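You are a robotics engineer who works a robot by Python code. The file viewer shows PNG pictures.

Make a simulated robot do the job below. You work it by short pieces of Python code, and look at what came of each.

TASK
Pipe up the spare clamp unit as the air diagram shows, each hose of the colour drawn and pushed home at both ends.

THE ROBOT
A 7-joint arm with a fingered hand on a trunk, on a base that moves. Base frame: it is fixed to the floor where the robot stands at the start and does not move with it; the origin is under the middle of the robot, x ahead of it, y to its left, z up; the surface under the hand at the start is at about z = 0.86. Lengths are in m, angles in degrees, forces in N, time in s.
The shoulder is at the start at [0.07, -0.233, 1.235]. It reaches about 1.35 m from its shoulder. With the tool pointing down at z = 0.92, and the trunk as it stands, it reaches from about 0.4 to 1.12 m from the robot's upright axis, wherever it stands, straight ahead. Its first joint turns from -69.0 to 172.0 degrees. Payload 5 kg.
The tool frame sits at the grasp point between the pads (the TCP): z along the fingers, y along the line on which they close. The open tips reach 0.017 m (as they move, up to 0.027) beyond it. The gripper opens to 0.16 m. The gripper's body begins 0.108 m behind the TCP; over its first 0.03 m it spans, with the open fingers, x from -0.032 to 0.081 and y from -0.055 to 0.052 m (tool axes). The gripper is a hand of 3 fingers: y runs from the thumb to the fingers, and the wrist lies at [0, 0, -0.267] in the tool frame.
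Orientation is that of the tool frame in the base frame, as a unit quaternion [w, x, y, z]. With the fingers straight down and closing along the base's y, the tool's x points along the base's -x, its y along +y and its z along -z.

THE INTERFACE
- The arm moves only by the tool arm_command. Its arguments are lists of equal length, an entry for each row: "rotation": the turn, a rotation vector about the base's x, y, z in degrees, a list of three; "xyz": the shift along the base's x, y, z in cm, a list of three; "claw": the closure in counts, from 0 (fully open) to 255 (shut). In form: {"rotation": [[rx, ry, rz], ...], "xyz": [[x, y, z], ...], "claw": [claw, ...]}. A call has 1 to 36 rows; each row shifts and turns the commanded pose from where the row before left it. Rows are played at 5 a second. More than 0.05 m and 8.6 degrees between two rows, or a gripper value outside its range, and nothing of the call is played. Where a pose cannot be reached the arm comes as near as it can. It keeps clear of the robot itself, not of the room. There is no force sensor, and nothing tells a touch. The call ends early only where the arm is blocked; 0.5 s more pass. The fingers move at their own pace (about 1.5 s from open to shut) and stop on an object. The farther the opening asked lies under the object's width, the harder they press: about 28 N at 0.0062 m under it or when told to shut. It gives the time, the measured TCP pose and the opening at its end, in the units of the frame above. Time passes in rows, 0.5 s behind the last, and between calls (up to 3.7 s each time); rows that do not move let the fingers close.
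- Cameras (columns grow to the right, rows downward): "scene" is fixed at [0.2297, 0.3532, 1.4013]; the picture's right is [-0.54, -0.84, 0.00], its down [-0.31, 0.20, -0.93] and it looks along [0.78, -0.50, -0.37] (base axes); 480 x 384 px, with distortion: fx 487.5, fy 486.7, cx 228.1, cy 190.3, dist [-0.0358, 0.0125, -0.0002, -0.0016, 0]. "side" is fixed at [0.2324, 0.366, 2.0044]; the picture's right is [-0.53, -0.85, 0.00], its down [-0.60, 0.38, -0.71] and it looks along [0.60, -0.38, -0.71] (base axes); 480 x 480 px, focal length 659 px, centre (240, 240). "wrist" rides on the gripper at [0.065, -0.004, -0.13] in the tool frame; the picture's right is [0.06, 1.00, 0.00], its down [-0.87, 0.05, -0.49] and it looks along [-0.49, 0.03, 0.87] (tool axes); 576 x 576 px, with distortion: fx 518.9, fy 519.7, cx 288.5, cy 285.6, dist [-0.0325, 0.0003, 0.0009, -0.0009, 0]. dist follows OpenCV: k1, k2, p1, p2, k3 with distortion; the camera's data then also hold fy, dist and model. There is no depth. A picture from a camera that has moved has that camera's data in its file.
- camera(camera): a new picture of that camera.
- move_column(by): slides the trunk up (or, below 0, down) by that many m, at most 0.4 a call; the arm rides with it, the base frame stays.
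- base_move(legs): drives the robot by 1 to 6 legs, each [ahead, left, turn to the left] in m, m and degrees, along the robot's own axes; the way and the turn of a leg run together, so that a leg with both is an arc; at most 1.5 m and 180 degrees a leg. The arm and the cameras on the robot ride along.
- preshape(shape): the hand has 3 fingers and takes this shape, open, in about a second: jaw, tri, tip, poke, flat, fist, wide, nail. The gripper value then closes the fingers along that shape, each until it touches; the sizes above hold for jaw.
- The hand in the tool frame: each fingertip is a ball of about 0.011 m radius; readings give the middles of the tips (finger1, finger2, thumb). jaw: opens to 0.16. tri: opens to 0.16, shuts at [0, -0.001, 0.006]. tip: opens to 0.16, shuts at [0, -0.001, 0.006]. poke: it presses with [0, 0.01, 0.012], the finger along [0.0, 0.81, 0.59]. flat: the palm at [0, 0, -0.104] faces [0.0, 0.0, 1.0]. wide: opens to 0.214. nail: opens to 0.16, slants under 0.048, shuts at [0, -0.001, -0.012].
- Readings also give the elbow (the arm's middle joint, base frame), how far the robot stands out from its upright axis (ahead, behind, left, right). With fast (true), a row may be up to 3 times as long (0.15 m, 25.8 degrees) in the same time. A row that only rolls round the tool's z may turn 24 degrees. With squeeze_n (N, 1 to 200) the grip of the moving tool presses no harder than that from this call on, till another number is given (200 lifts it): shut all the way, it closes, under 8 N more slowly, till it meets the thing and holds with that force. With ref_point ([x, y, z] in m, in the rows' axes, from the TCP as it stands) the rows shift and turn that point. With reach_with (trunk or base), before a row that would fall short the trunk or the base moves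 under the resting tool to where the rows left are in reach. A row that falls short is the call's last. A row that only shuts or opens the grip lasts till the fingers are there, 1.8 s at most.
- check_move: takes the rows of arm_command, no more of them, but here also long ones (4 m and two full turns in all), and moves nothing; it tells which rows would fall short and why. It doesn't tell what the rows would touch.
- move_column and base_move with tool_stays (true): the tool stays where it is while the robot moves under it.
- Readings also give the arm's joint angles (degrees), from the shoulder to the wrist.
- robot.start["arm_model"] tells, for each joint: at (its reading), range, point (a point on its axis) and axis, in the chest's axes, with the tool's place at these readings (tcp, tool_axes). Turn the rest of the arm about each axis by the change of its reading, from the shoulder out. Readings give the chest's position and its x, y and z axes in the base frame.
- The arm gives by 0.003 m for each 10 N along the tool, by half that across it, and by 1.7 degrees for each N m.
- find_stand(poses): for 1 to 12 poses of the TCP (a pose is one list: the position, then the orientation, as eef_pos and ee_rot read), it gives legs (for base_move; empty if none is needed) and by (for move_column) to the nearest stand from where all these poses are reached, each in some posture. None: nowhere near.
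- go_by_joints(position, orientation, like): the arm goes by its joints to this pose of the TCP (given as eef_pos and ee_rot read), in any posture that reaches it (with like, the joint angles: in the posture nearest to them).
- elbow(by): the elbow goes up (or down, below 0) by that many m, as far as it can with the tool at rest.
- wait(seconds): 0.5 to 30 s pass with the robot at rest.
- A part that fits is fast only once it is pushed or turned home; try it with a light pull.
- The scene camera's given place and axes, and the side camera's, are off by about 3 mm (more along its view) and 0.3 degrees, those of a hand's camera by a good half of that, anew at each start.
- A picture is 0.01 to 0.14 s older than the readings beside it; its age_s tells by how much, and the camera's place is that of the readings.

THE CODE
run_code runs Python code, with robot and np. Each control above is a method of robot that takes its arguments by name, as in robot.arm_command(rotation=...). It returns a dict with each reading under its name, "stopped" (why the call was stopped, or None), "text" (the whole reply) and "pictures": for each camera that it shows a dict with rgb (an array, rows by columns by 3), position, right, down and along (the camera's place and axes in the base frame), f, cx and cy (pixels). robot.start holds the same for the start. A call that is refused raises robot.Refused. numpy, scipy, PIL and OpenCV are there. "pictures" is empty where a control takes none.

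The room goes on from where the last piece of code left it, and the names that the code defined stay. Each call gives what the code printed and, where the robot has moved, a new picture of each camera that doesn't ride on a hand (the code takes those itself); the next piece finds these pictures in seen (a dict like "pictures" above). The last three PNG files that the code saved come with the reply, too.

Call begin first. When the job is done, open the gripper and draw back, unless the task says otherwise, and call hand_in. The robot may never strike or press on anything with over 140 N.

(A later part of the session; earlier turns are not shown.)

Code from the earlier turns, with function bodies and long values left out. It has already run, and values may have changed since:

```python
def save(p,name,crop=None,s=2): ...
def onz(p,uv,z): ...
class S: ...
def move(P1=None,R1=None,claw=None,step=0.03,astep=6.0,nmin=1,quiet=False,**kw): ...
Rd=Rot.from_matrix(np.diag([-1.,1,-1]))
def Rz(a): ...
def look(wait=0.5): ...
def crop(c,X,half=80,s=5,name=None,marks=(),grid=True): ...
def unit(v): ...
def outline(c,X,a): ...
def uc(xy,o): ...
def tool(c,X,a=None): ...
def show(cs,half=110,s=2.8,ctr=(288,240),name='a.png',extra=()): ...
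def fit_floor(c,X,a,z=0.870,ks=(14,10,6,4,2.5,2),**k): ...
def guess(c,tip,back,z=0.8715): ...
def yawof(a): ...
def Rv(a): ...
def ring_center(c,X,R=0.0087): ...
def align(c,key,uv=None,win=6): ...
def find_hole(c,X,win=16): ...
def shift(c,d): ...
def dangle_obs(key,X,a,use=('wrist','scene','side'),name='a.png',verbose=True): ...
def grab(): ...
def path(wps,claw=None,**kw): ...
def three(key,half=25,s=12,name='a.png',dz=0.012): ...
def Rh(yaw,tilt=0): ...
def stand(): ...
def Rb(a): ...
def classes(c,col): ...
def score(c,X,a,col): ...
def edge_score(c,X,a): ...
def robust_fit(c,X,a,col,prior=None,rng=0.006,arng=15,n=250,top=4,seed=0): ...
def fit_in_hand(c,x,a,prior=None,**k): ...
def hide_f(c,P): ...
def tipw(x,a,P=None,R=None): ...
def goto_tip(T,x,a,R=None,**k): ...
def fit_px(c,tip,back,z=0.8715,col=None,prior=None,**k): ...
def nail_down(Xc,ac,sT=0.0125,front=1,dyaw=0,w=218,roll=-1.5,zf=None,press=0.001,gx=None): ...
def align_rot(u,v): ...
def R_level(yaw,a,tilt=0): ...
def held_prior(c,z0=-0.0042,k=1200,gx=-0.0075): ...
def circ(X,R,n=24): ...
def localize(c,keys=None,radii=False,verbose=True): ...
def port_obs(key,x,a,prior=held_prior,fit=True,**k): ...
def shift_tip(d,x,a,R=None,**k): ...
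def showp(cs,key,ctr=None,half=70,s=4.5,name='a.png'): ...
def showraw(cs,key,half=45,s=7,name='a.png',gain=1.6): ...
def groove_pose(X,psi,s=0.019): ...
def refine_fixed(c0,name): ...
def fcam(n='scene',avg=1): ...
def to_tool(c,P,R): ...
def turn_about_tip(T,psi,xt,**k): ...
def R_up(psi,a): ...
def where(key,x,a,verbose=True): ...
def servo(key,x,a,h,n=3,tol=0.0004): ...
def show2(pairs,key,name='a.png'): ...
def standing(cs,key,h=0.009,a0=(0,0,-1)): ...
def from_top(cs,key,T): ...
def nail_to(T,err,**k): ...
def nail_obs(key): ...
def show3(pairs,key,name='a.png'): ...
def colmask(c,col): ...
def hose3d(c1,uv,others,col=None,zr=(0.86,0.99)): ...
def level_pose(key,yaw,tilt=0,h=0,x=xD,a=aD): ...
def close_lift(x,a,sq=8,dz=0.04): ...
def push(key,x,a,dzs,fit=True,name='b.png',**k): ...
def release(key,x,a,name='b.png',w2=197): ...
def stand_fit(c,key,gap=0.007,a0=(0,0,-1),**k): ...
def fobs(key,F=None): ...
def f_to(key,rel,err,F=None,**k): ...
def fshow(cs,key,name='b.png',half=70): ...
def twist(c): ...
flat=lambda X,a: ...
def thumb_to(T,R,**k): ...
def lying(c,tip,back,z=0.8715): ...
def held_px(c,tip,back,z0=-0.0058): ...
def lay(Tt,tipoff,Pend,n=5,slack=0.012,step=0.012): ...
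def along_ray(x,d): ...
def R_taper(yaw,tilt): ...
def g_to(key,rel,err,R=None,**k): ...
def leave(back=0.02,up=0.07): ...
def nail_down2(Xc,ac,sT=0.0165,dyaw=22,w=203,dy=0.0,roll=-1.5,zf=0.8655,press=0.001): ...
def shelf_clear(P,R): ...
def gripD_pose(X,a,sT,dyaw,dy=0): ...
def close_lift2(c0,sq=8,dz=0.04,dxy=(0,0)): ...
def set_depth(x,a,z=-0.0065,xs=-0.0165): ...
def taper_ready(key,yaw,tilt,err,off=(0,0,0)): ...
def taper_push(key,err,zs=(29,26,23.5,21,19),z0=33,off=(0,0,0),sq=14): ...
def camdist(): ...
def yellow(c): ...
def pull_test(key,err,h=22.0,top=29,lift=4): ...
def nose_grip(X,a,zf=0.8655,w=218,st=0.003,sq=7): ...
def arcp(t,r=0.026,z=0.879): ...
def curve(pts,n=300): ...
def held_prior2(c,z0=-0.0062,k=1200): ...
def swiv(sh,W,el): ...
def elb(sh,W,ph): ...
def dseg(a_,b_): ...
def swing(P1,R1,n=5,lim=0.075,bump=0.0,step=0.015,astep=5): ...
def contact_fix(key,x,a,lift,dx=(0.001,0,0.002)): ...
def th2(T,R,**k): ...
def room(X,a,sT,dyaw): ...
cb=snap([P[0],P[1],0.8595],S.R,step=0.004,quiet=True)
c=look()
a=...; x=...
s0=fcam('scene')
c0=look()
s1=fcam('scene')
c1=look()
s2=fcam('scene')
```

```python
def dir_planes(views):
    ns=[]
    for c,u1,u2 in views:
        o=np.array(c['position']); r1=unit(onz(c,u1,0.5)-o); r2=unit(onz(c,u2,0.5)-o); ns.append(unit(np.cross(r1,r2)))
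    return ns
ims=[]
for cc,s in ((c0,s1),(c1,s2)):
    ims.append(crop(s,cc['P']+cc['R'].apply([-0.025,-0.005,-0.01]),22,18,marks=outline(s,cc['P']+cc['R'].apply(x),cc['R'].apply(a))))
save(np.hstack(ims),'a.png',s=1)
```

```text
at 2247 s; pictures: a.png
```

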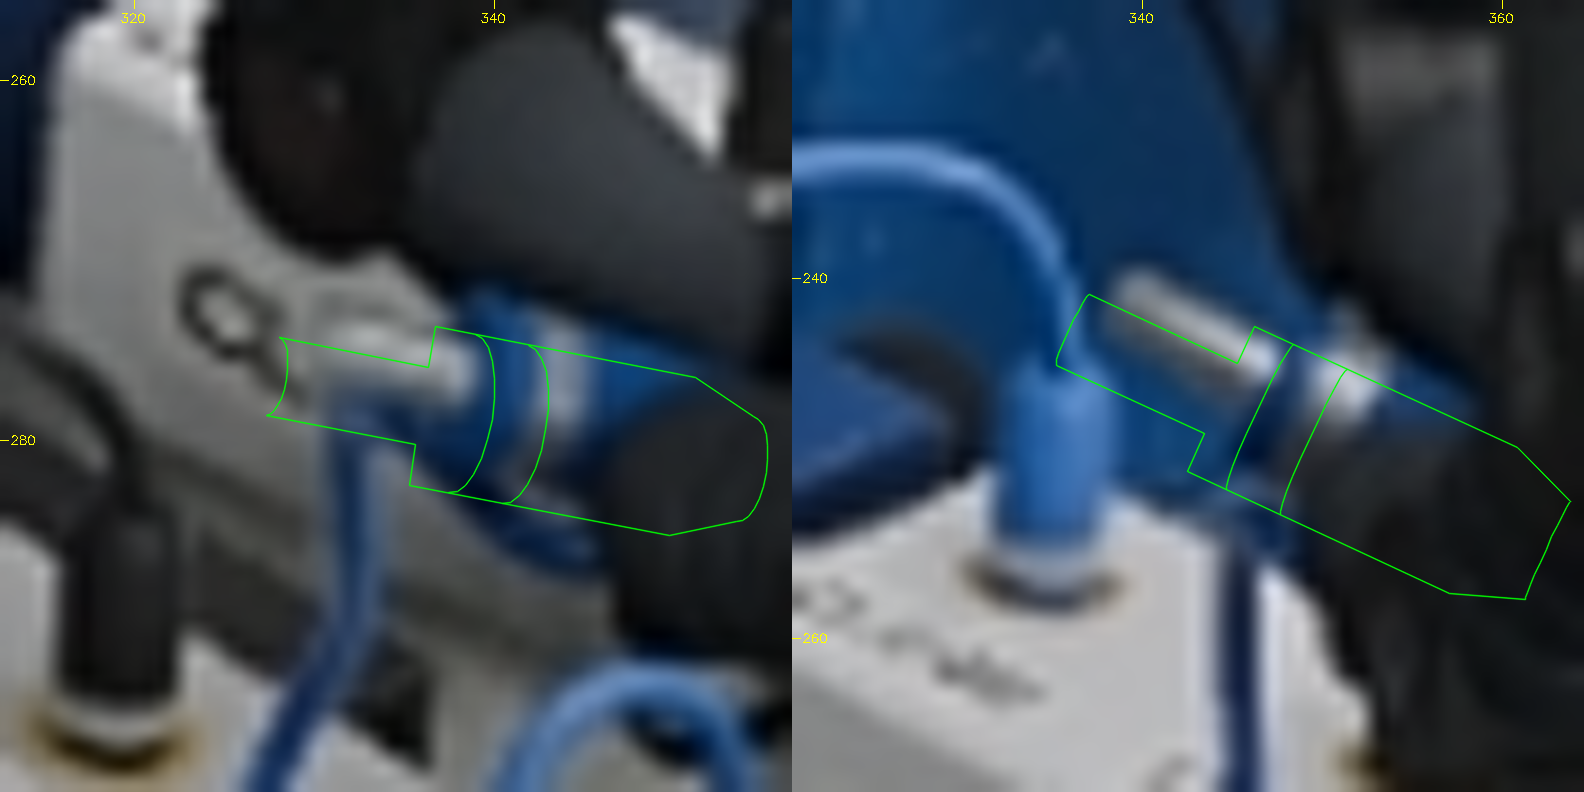

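```python
Ctop=np.array([0.677,-0.177,0.935])
swing([0.605,-0.07,1.02],Rz(110)*Rd,n=3,step=0.01,lim=0.1)
swing([0.585,-0.06,0.96],Rz(143)*Rd,n=3,step=0.01,lim=0.1); c0=look(); s0=fcam('scene'); print(np.linalg.norm(S.P-Ctop))
swing([0.555,-0.025,0.935],Rz(143)*Rd,n=3,step=0.006,lim=0.1); c1=look(); s1=fcam('scene'); print(np.linalg.norm(S.P-Ctop),c1['tips'].ravel())
save(np.hstack([crop(s,[0.64,-0.12,0.93],70,5.5) for s in (s0,s1)]),'a.png',s=1)
save(np.hstack([c0['rgb'],c1['rgb']]),'b.png',s=1.5)
```

```text
camdist [0.224, 0.218, 0.212] [109.1, 54.8, -122.3, 121.9, -70.7, 0.2, -130.1]
camdist [0.206, 0.204, 0.196] [105.4, 56.3, -125.8, 120.6, -65.8, -4.3, -166.6]
0.15092382184400185
camdist [0.187, 0.18, 0.156] [100.7, 61.6, -123.8, 122.7, -66.3, -8.9, -169.4]
0.19490510511528425 [ 0.0151  0.0015 -0.0131 -0.0152  0.017  -0.0128  0.0002 -0.0103 -0.0141]
at 2258 s; pictures: scene, side, a.png, b.png
```

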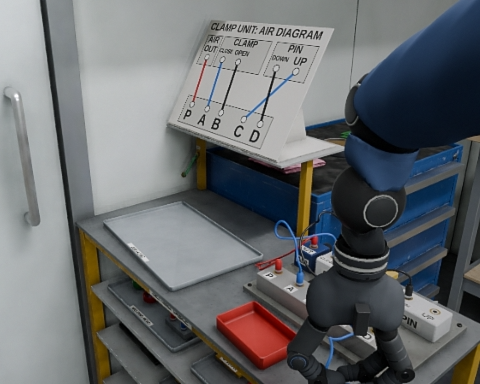

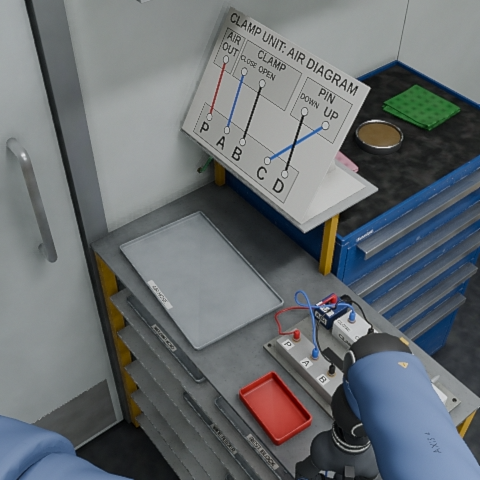

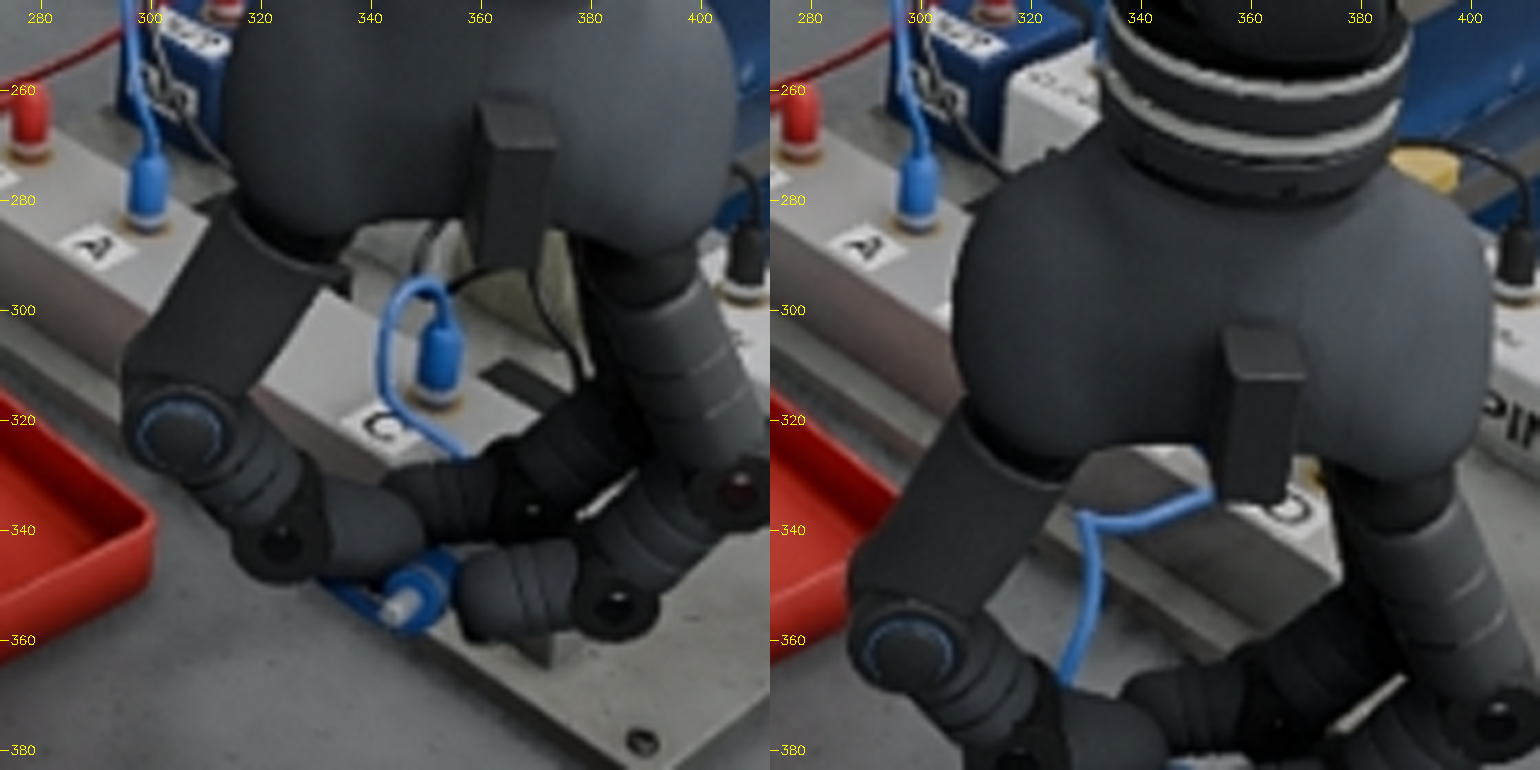

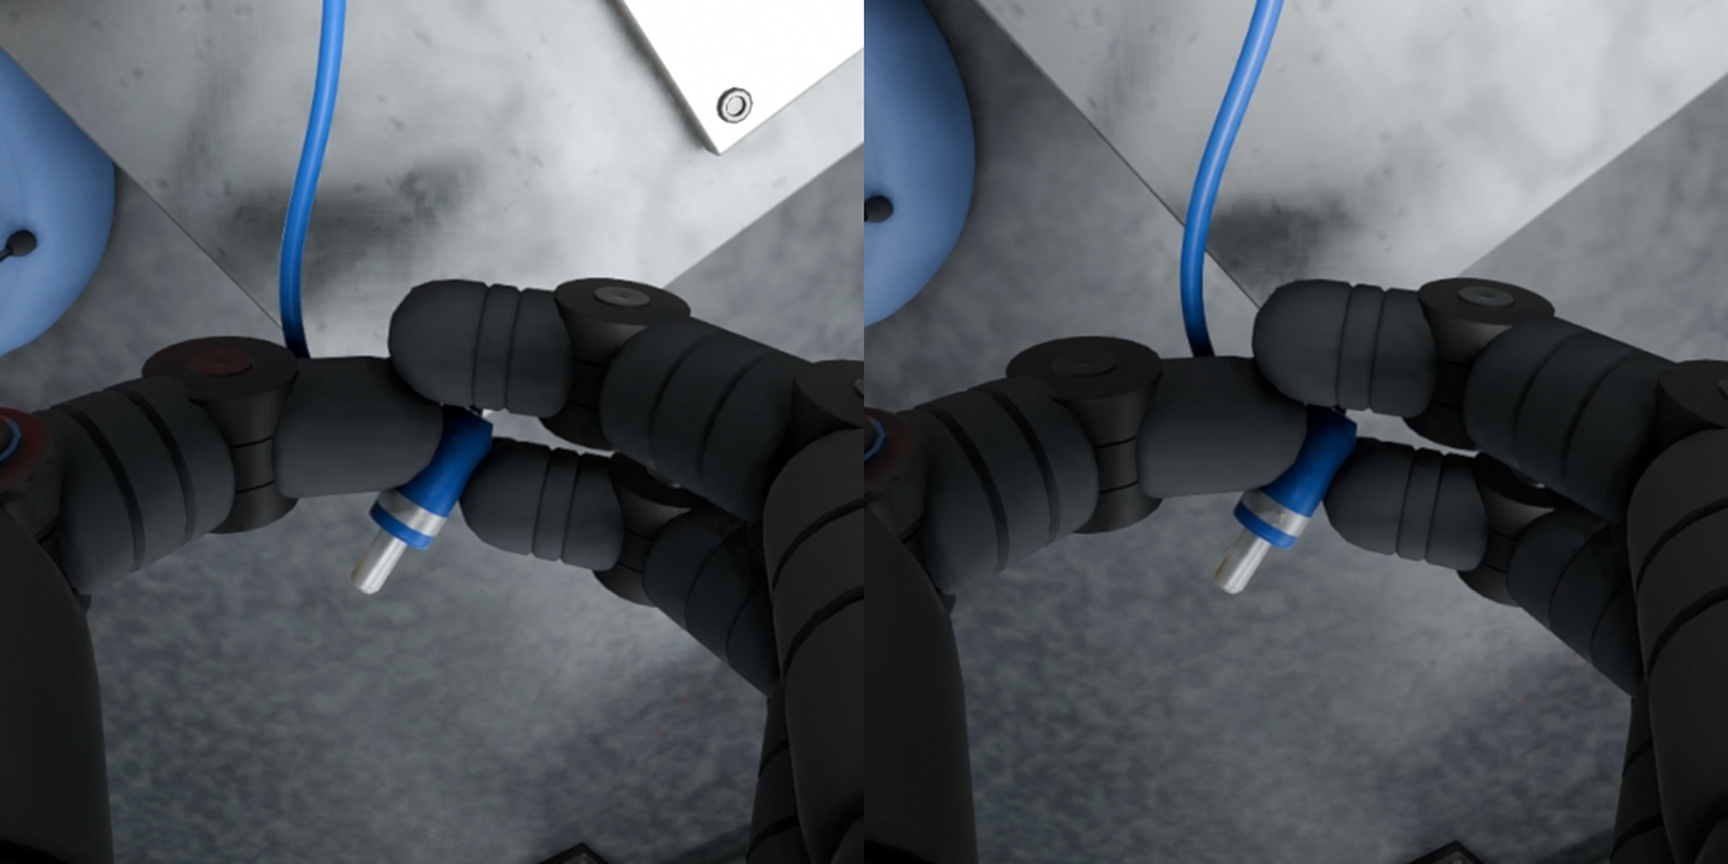

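```python
def at(L,yaw,z=0.945): return np.array([Ctop[0]+L*np.cos(np.radians(yaw)),Ctop[1]+L*np.sin(np.radians(yaw)),z])
swing(at(0.19,105),Rz(130)*Rd,n=3,step=0.01,lim=0.1)
ss=[];cs=[]
for L in (0.19,0.215,0.235):
    swing(at(L,82),Rz(110)*Rd,n=2,step=0.006,lim=0.1); cs.append(look()); ss.append(fcam('scene')); print(L,cs[-1]['tips'].ravel(),(cs[-1]['P']-S.P)*1e3)
save(np.hstack([crop(s,[0.69,-0.07,0.94],85,3.8) for s in ss]),'a.png',s=1)
save(np.hstack([c['rgb'] for c in cs]),'b.png',s=1.1)
```

```text
camdist [0.174, 0.186, 0.205] [98.8, 55.0, -121.5, 128.0, -67.7, -10.7, -145.1]
camdist [0.233, 0.26] [96.0, 46.5, -118.3, 128.0, -68.7, -11.2, -116.2]
0.19 [ 0.0151  0.0015 -0.0131 -0.0152  0.017  -0.0128  0.0002 -0.0103 -0.0141] [-4.1901 -2.0424 -1.0361]
camdist [0.26, 0.261] [95.5, 46.3, -118.2, 131.0, -69.2, -12.8, -113.2]
0.215 [ 0.0151  0.0015 -0.0131 -0.0152  0.017  -0.0128  0.0002 -0.0103 -0.0141] [-3.2763 -1.6802 -1.1361]
camdist [0.262, 0.26] [94.9, 46.1, -118.2, 133.1, -69.6, -14.1, -111.0]
0.235 [ 0.0151  0.0015 -0.0131 -0.0152  0.017  -0.0128  0.0002 -0.0103 -0.0141] [-3.6986 -1.8838 -1.5027]
at 2269 s; pictures: scene, side, a.png, b.png
```

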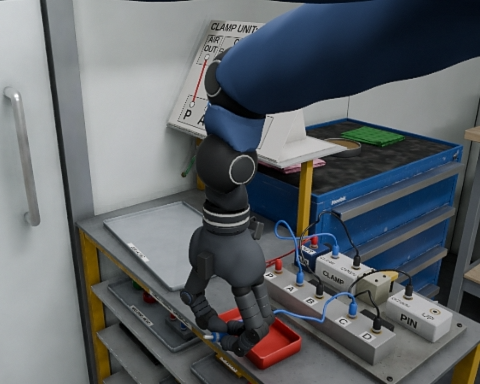

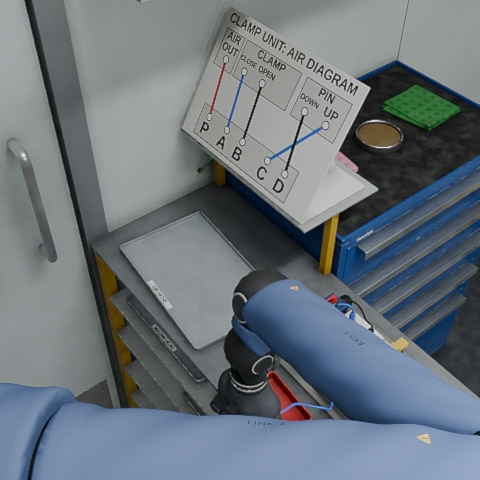

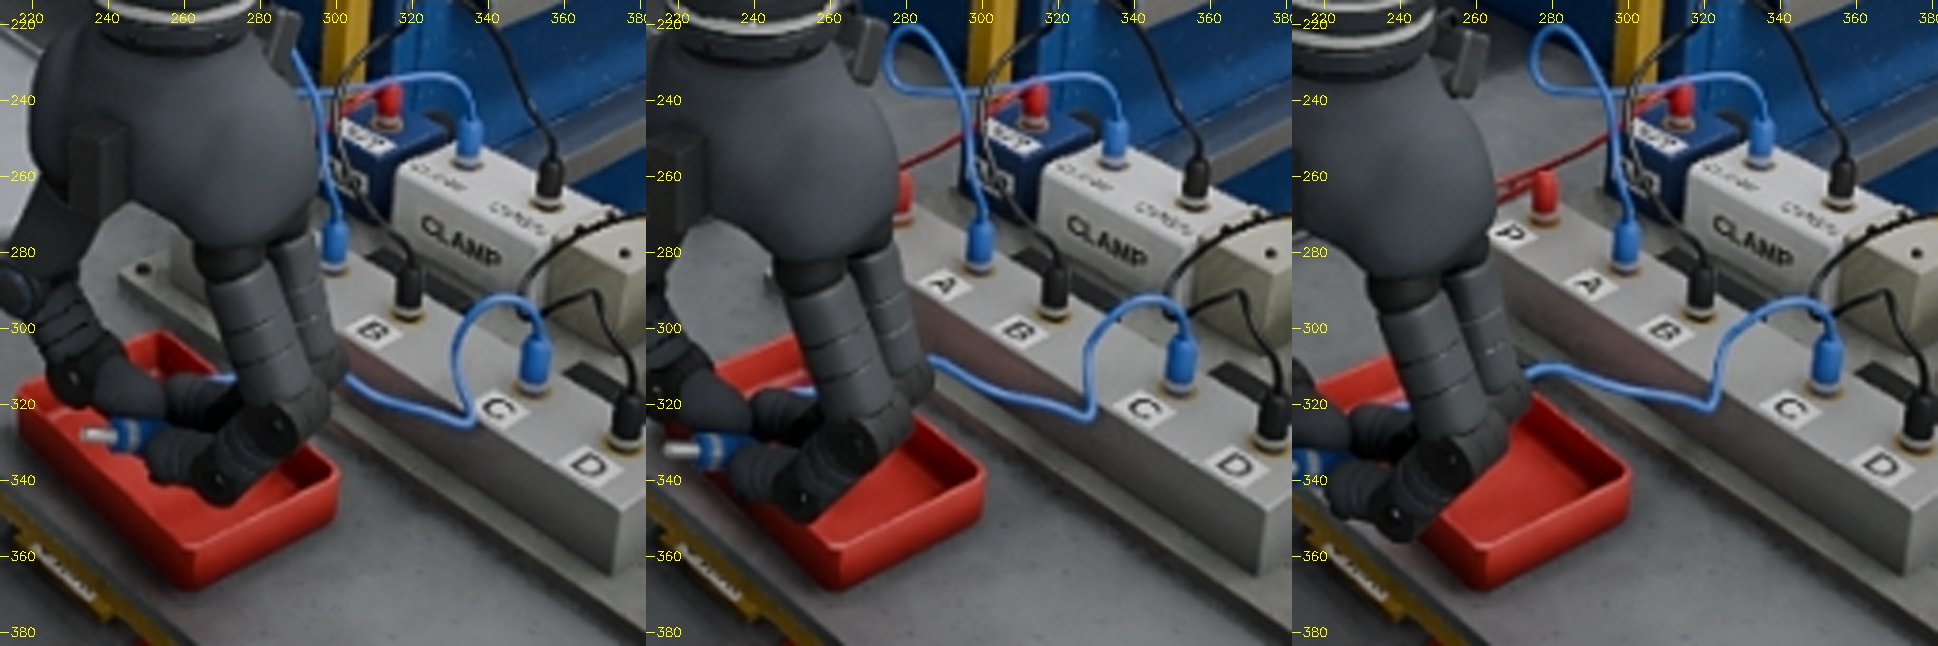

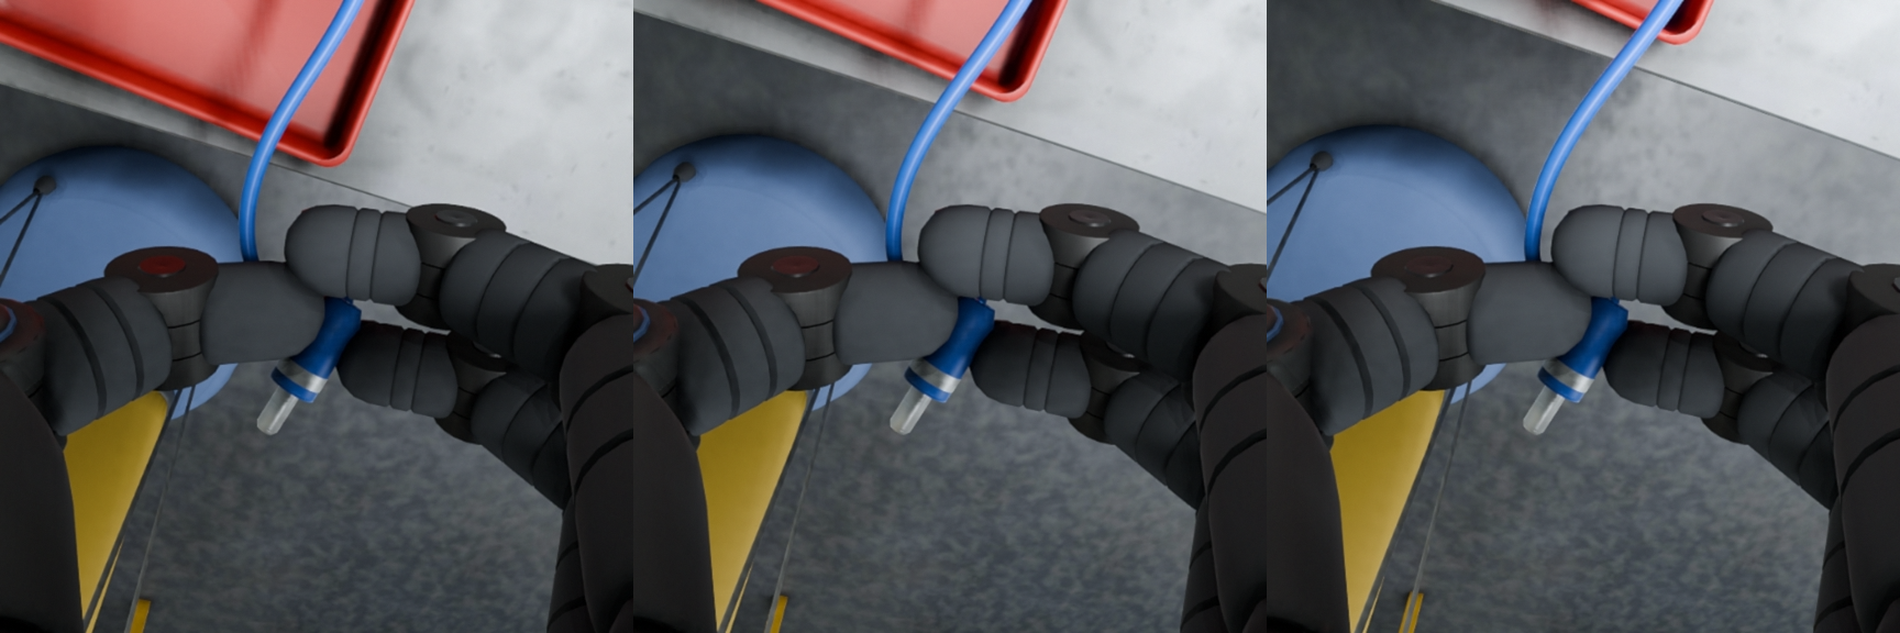

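```python
ss=[];cs=[]
for L in (0.25,0.262):
    move(at(L,82),step=0.004,quiet=True); cs.append(look()); ss.append(fcam('scene')); print(L,cs[-1]['tips'].ravel(),(cs[-1]['P']-S.P)*1e3)
save(np.hstack([crop(s,[0.69,-0.05,0.94],95,4.8) for s in ss]),'a.png',s=1)
save(np.hstack([c['rgb'] for c in cs]),'b.png',s=1.5)
```

```text
0.25 [ 0.0151  0.0015 -0.0131 -0.0152  0.017  -0.0128  0.0002 -0.0103 -0.0141] [-2.9237 -1.9198 -0.7694]
0.262 [ 0.0151  0.0015 -0.0131 -0.0152  0.017  -0.0128  0.0002 -0.0103 -0.0141] [-3.0371 -2.2086 -1.2027]
at 2272 s; pictures: scene, side, a.png, b.png
```

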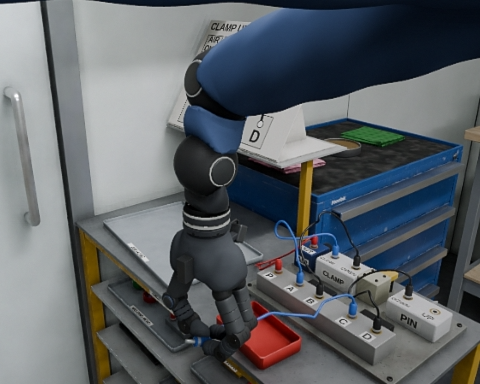

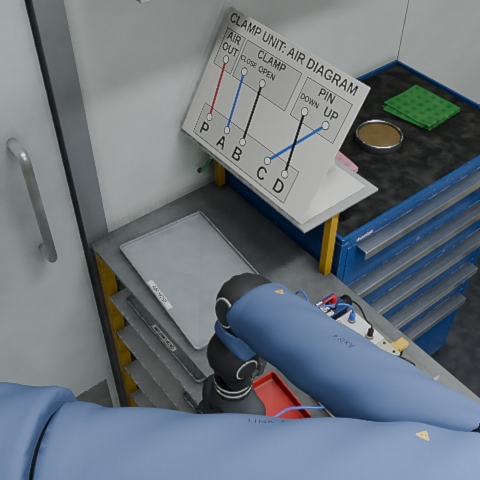

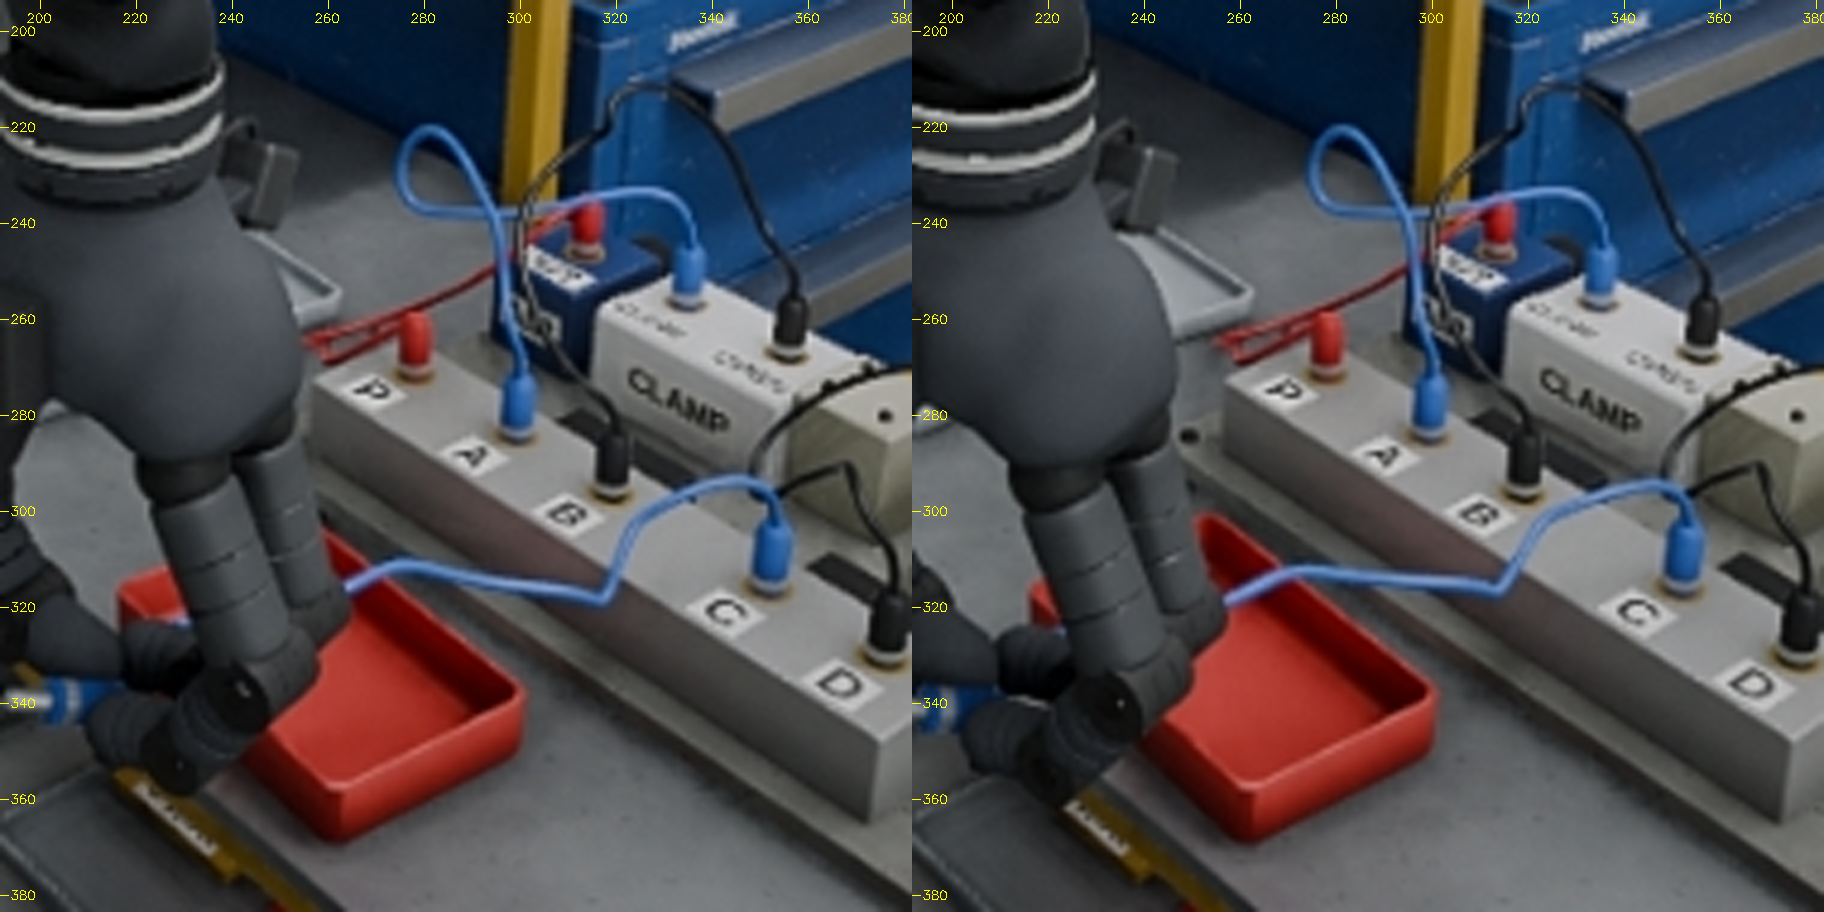

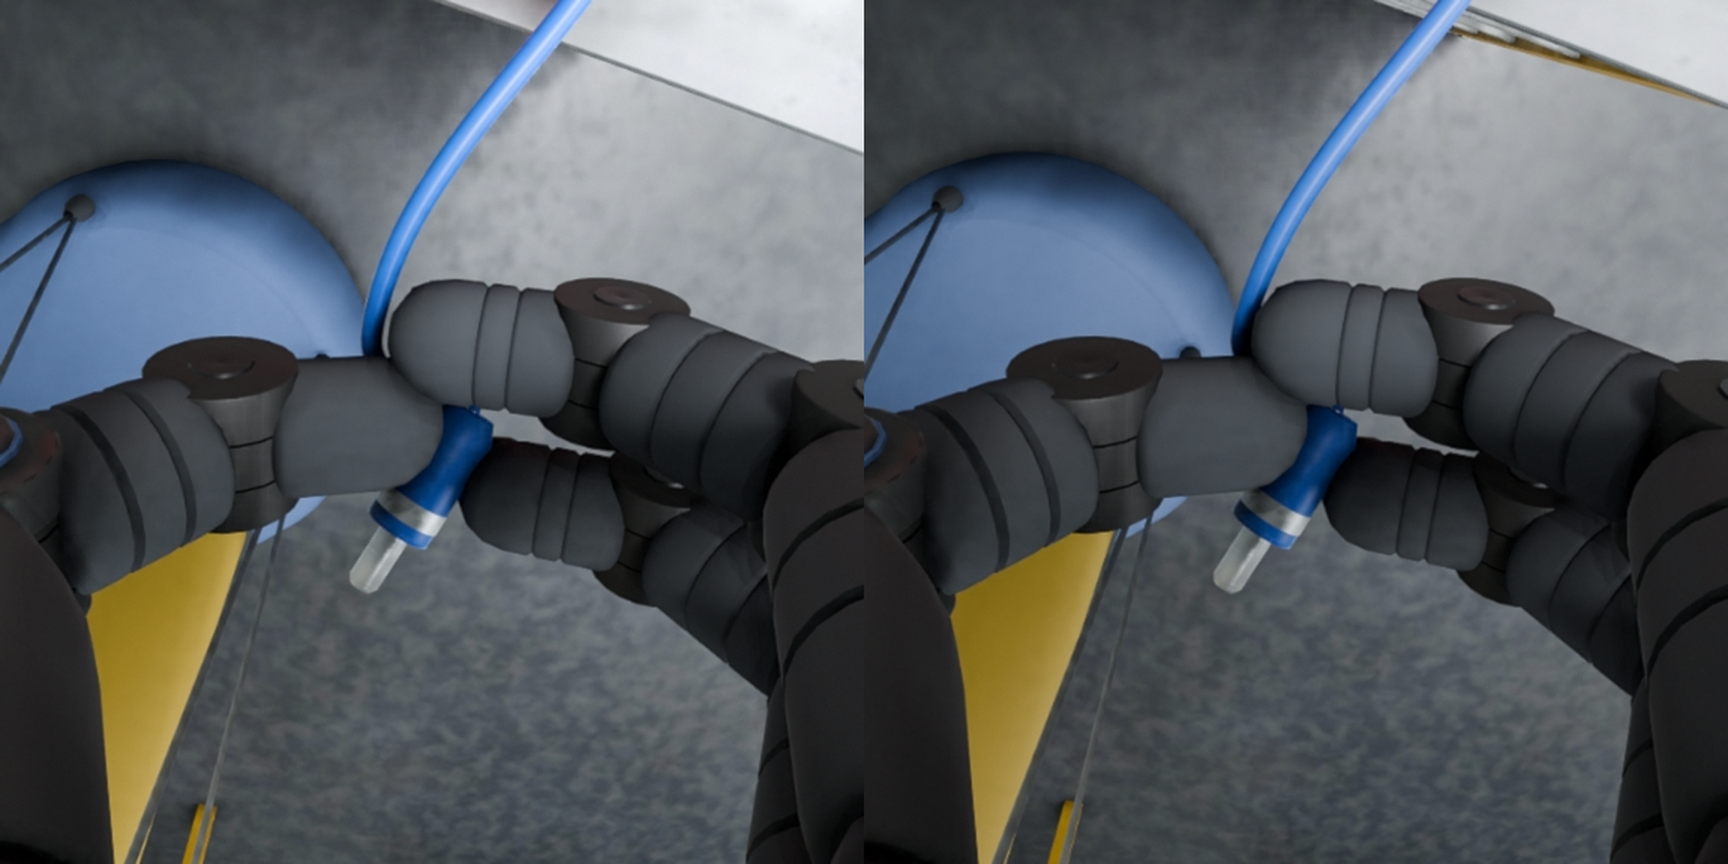

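```python
ss=[];cs=[]
for L in (0.272,0.280):
    move(at(L,82),step=0.003,quiet=True); cs.append(look()); ss.append(fcam('scene')); print(L,cs[-1]['tips'].ravel(),(cs[-1]['P']-S.P)*1e3)
save(np.hstack([crop(s,[0.69,-0.04,0.94],100,4.6) for s in ss]),'a.png',s=1)
save(np.hstack([c['rgb'] for c in cs]),'b.png',s=1.5)
```

```text
0.272 [ 0.0151  0.0015 -0.0131 -0.0152  0.017  -0.0128  0.0002 -0.0103 -0.0141] [-2.9316 -1.6437 -0.5027]
0.28 [ 0.0156  0.001  -0.0127 -0.0152  0.017  -0.0128  0.0002 -0.0103 -0.0141] [-2.7738 -1.6918 -0.7694]
at 2276 s; pictures: scene, side, a.png, b.png
```

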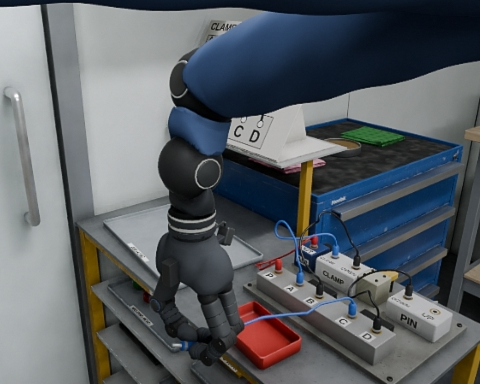

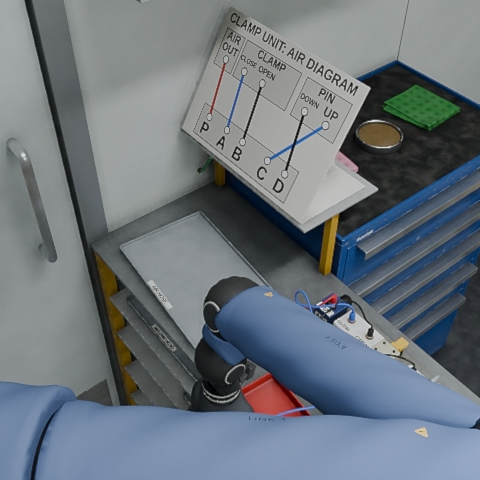

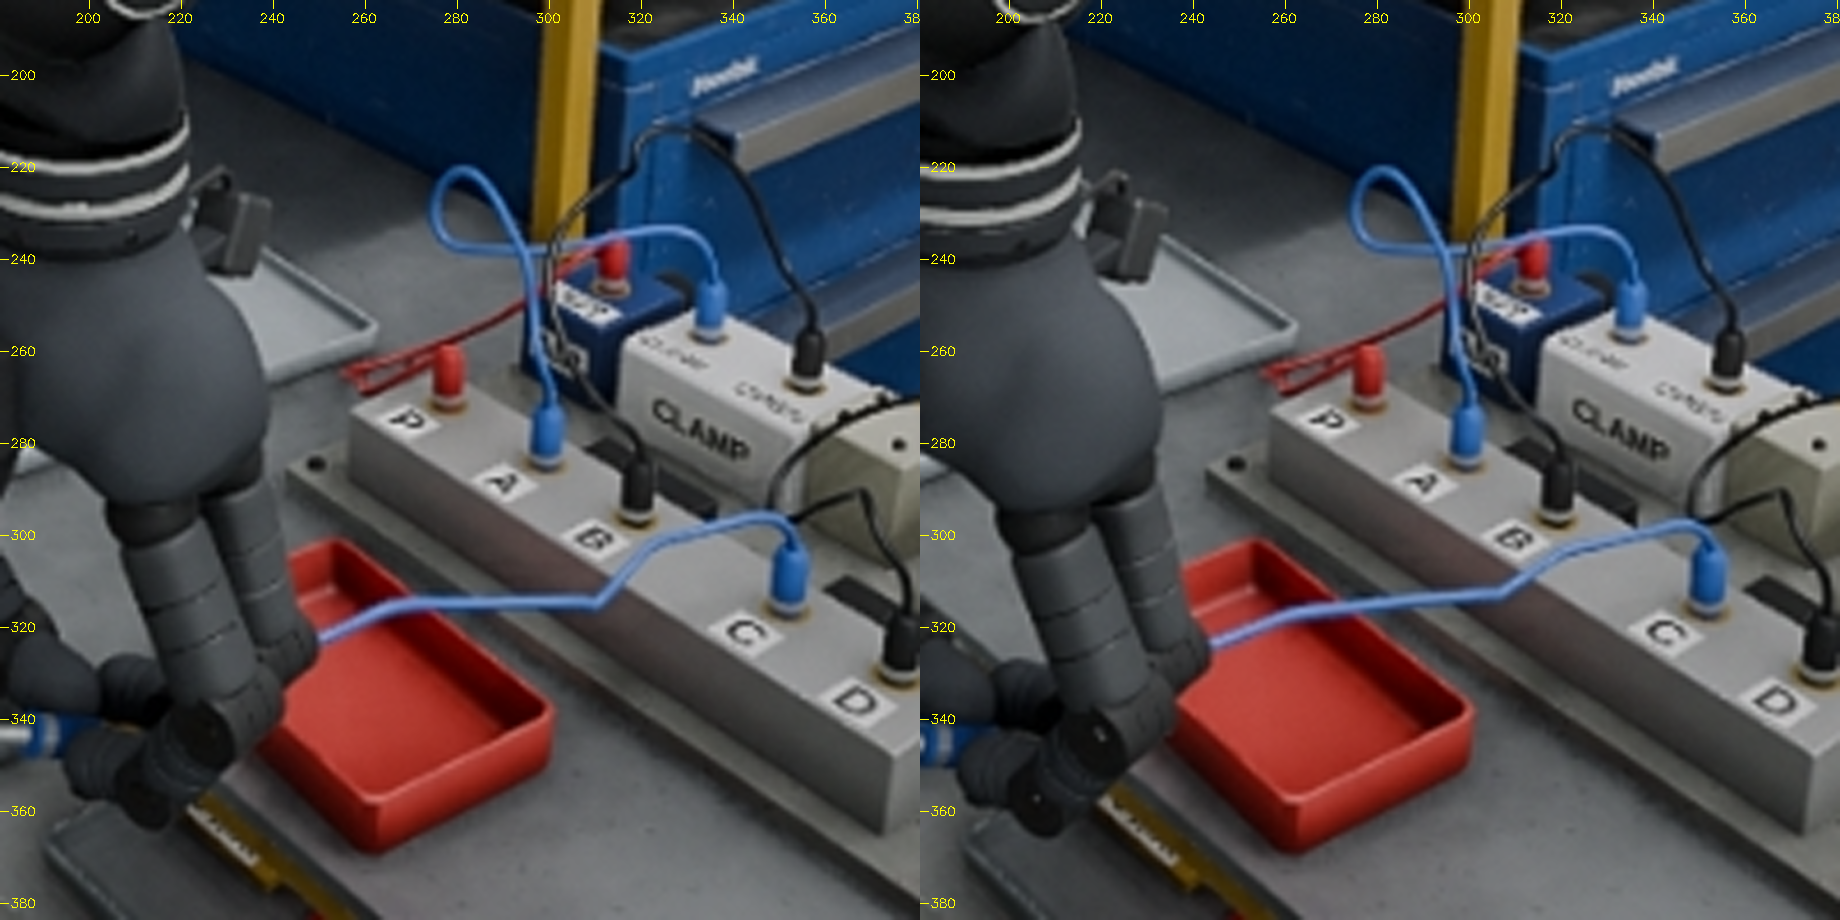

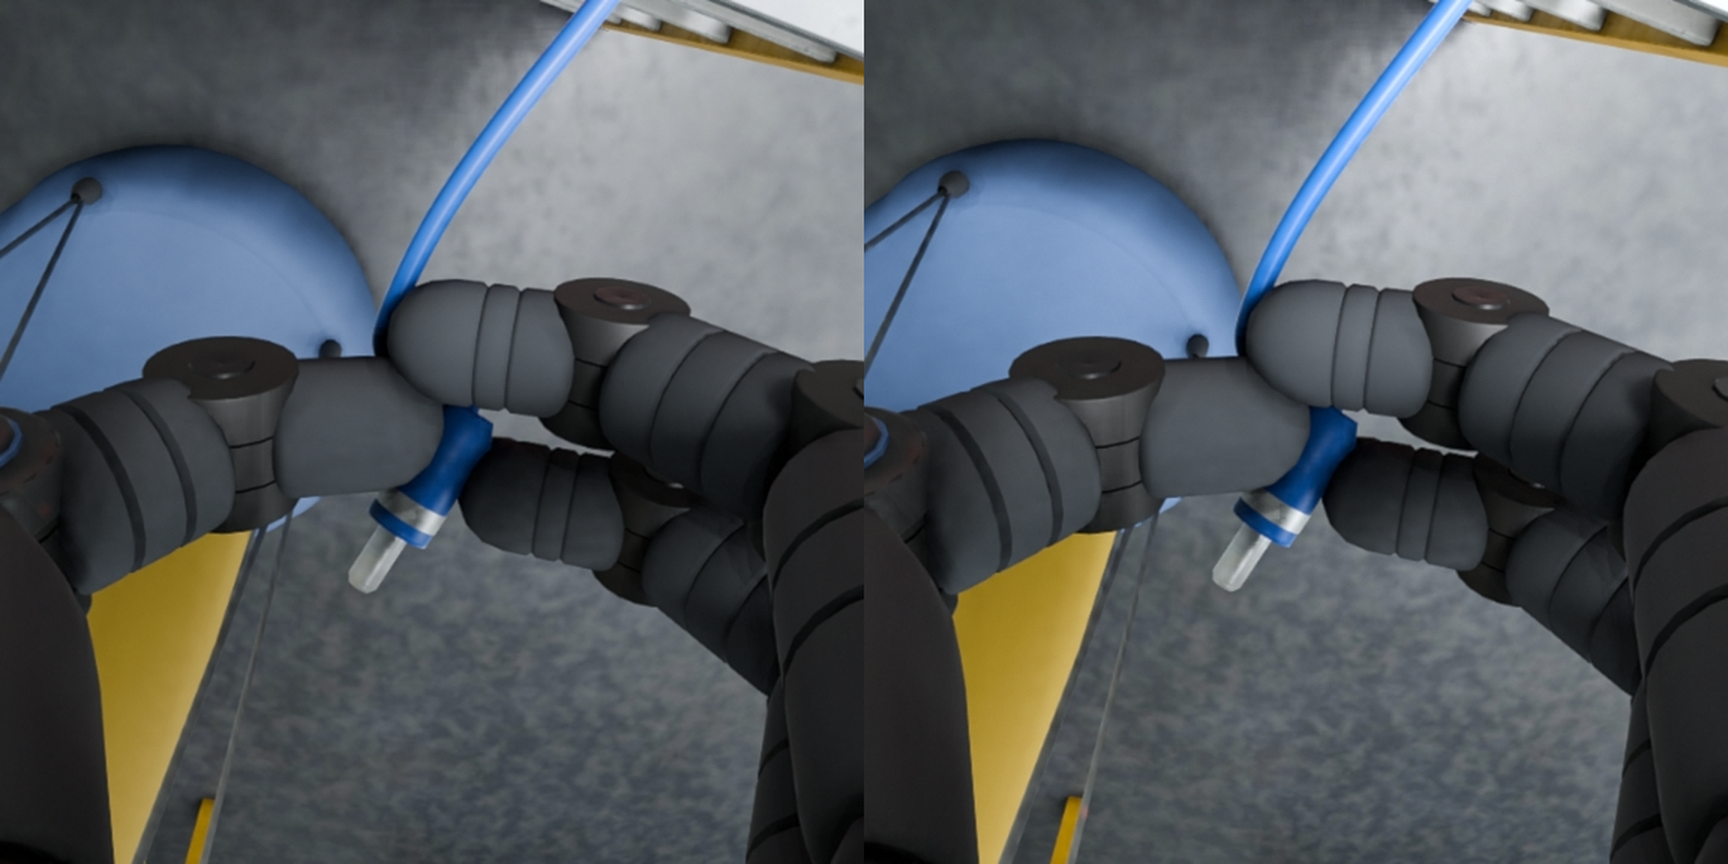

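```python
move(at(0.282,82),step=0.002,quiet=True); robot.wait(seconds=1.5)
move(at(0.24,84,0.96),step=0.006,quiet=True); s0=fcam('scene')
swing(at(0.17,100,1.04),Rz(100)*Rd,n=3,step=0.01,lim=0.1); c0=look(); s1=fcam('scene')
save(np.hstack([crop(s0,[0.69,-0.04,0.94],100,4.6),crop(s1,[0.66,-0.07,1.0],100,4.6)]),'a.png',s=1)
save(c0,'b.png',s=1.5)
```

```text
camdist [0.238, 0.227, 0.223] [106.9, 53.8, -117.1, 130.2, -73.7, -1.1, -110.7]
at 2285 s; pictures: scene, side, a.png, b.png
```

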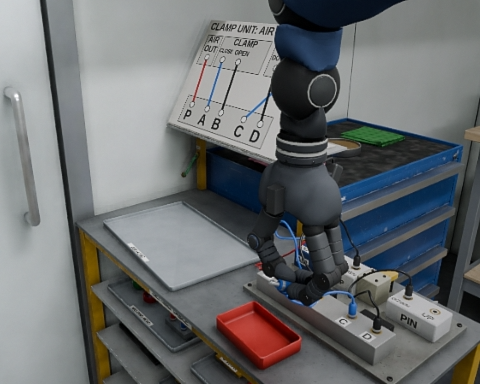

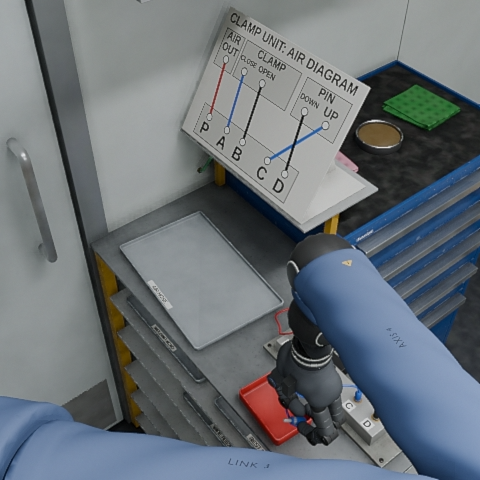

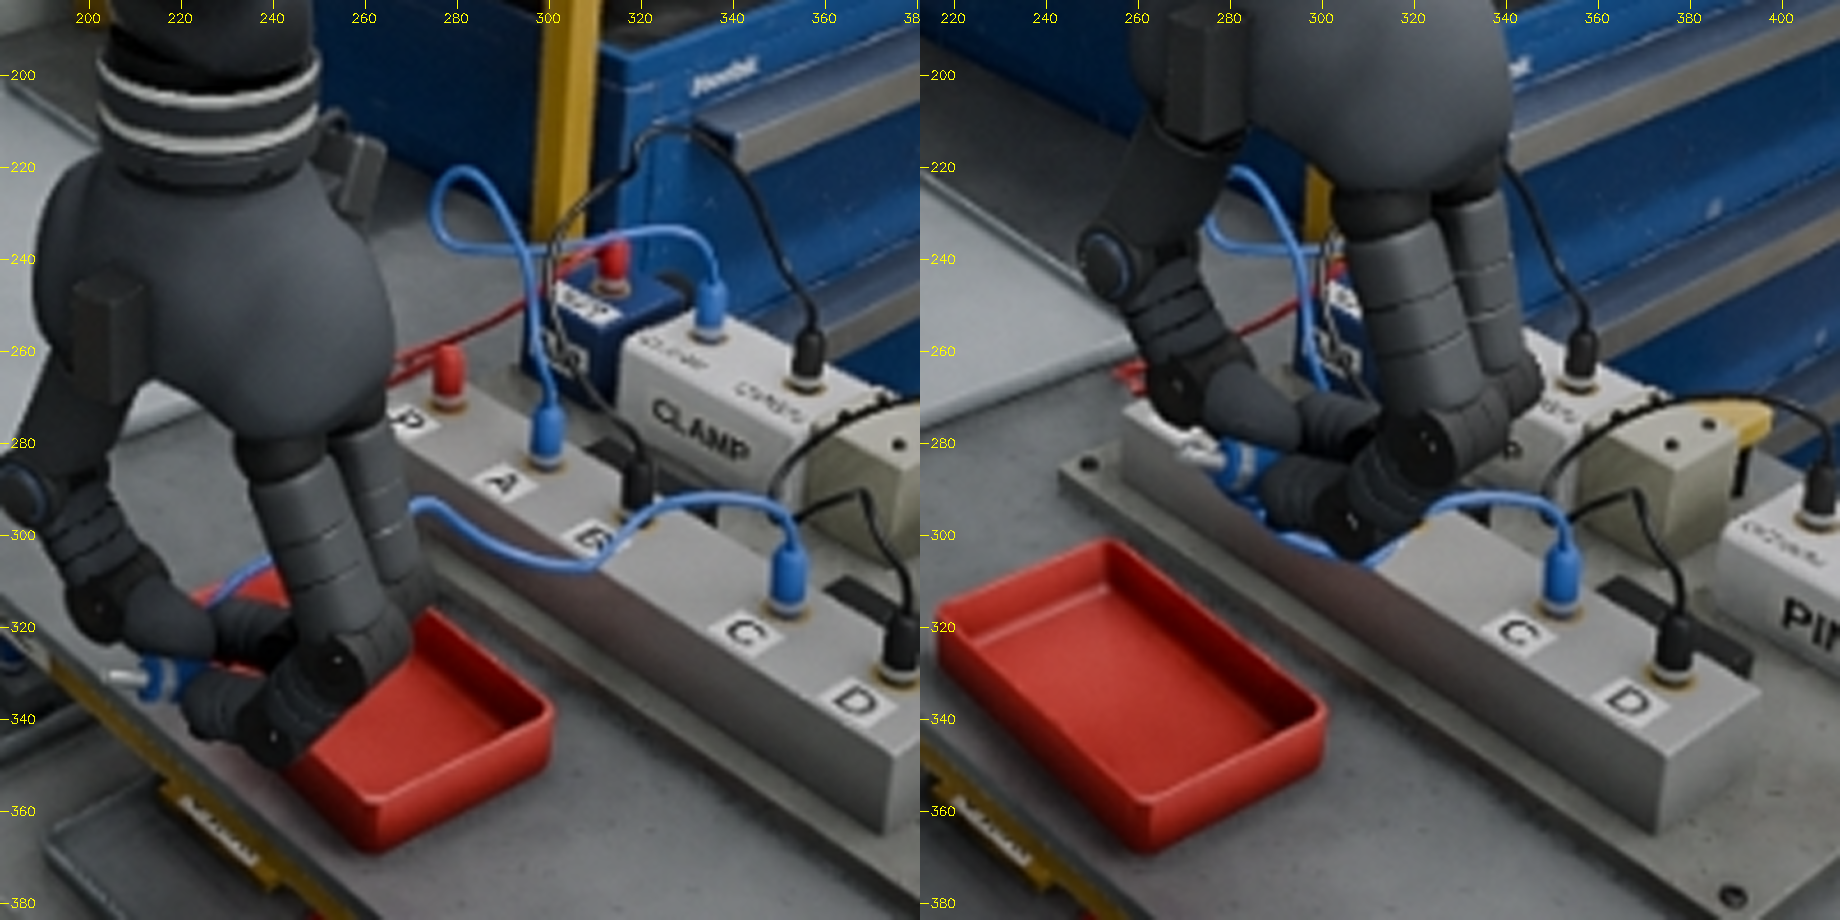

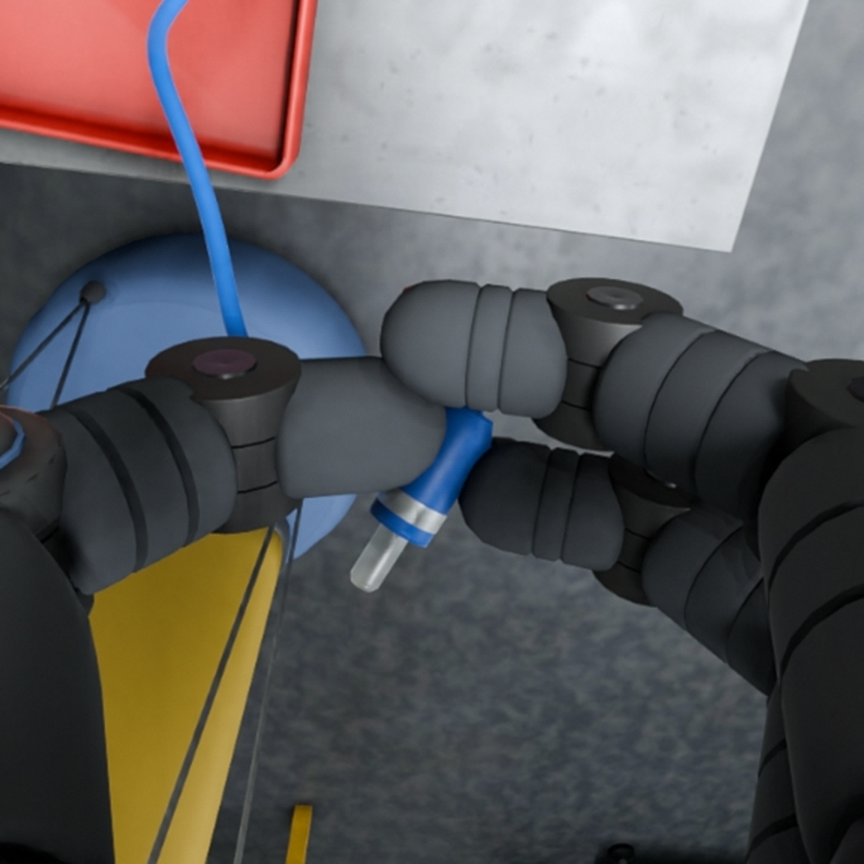

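```python
ss=[]
swing([0.63,-0.10,1.12],Rz(70)*Rd,n=3,step=0.012,lim=0.1); ss.append(fcam('scene'))
swing([0.62,-0.17,1.15],Rz(10)*Rd,n=3,step=0.012,lim=0.1); ss.append(fcam('scene'))
swing([0.615,-0.21,1.15],Rz(-50)*Rd,n=3,step=0.012,lim=0.1); ss.append(fcam('scene'))
swing([0.61,-0.24,1.14],Rz(-100)*Rd,n=3,step=0.012,lim=0.1); ss.append(fcam('scene')); c=look(); print(c['tips'].ravel())
save(np.hstack([crop(s,[0.64,-0.2,1.04],85,2.9) for s in ss]),'a.png',s=1)
save(c,'b.png',s=1.5)
```

```text
camdist [0.231, 0.234, 0.251] [118.2, 50.9, -121.9, 119.7, -73.7, 10.4, -89.1]
camdist [0.253, 0.261, 0.273] [119.1, 47.8, -122.2, 109.5, -74.6, 14.5, -36.4]
camdist [0.274, 0.279, 0.279] [117.4, 46.2, -121.7, 103.4, -74.8, 15.6, 19.7]
camdist [0.281, 0.283, 0.284] [115.1, 45.1, -120.5, 98.6, -75.0, 15.3, 66.6]
[ 0.0156  0.001  -0.0127 -0.0152  0.017  -0.0128  0.0002 -0.0103 -0.0141]
at 2301 s; pictures: scene, side, a.png, b.png
```

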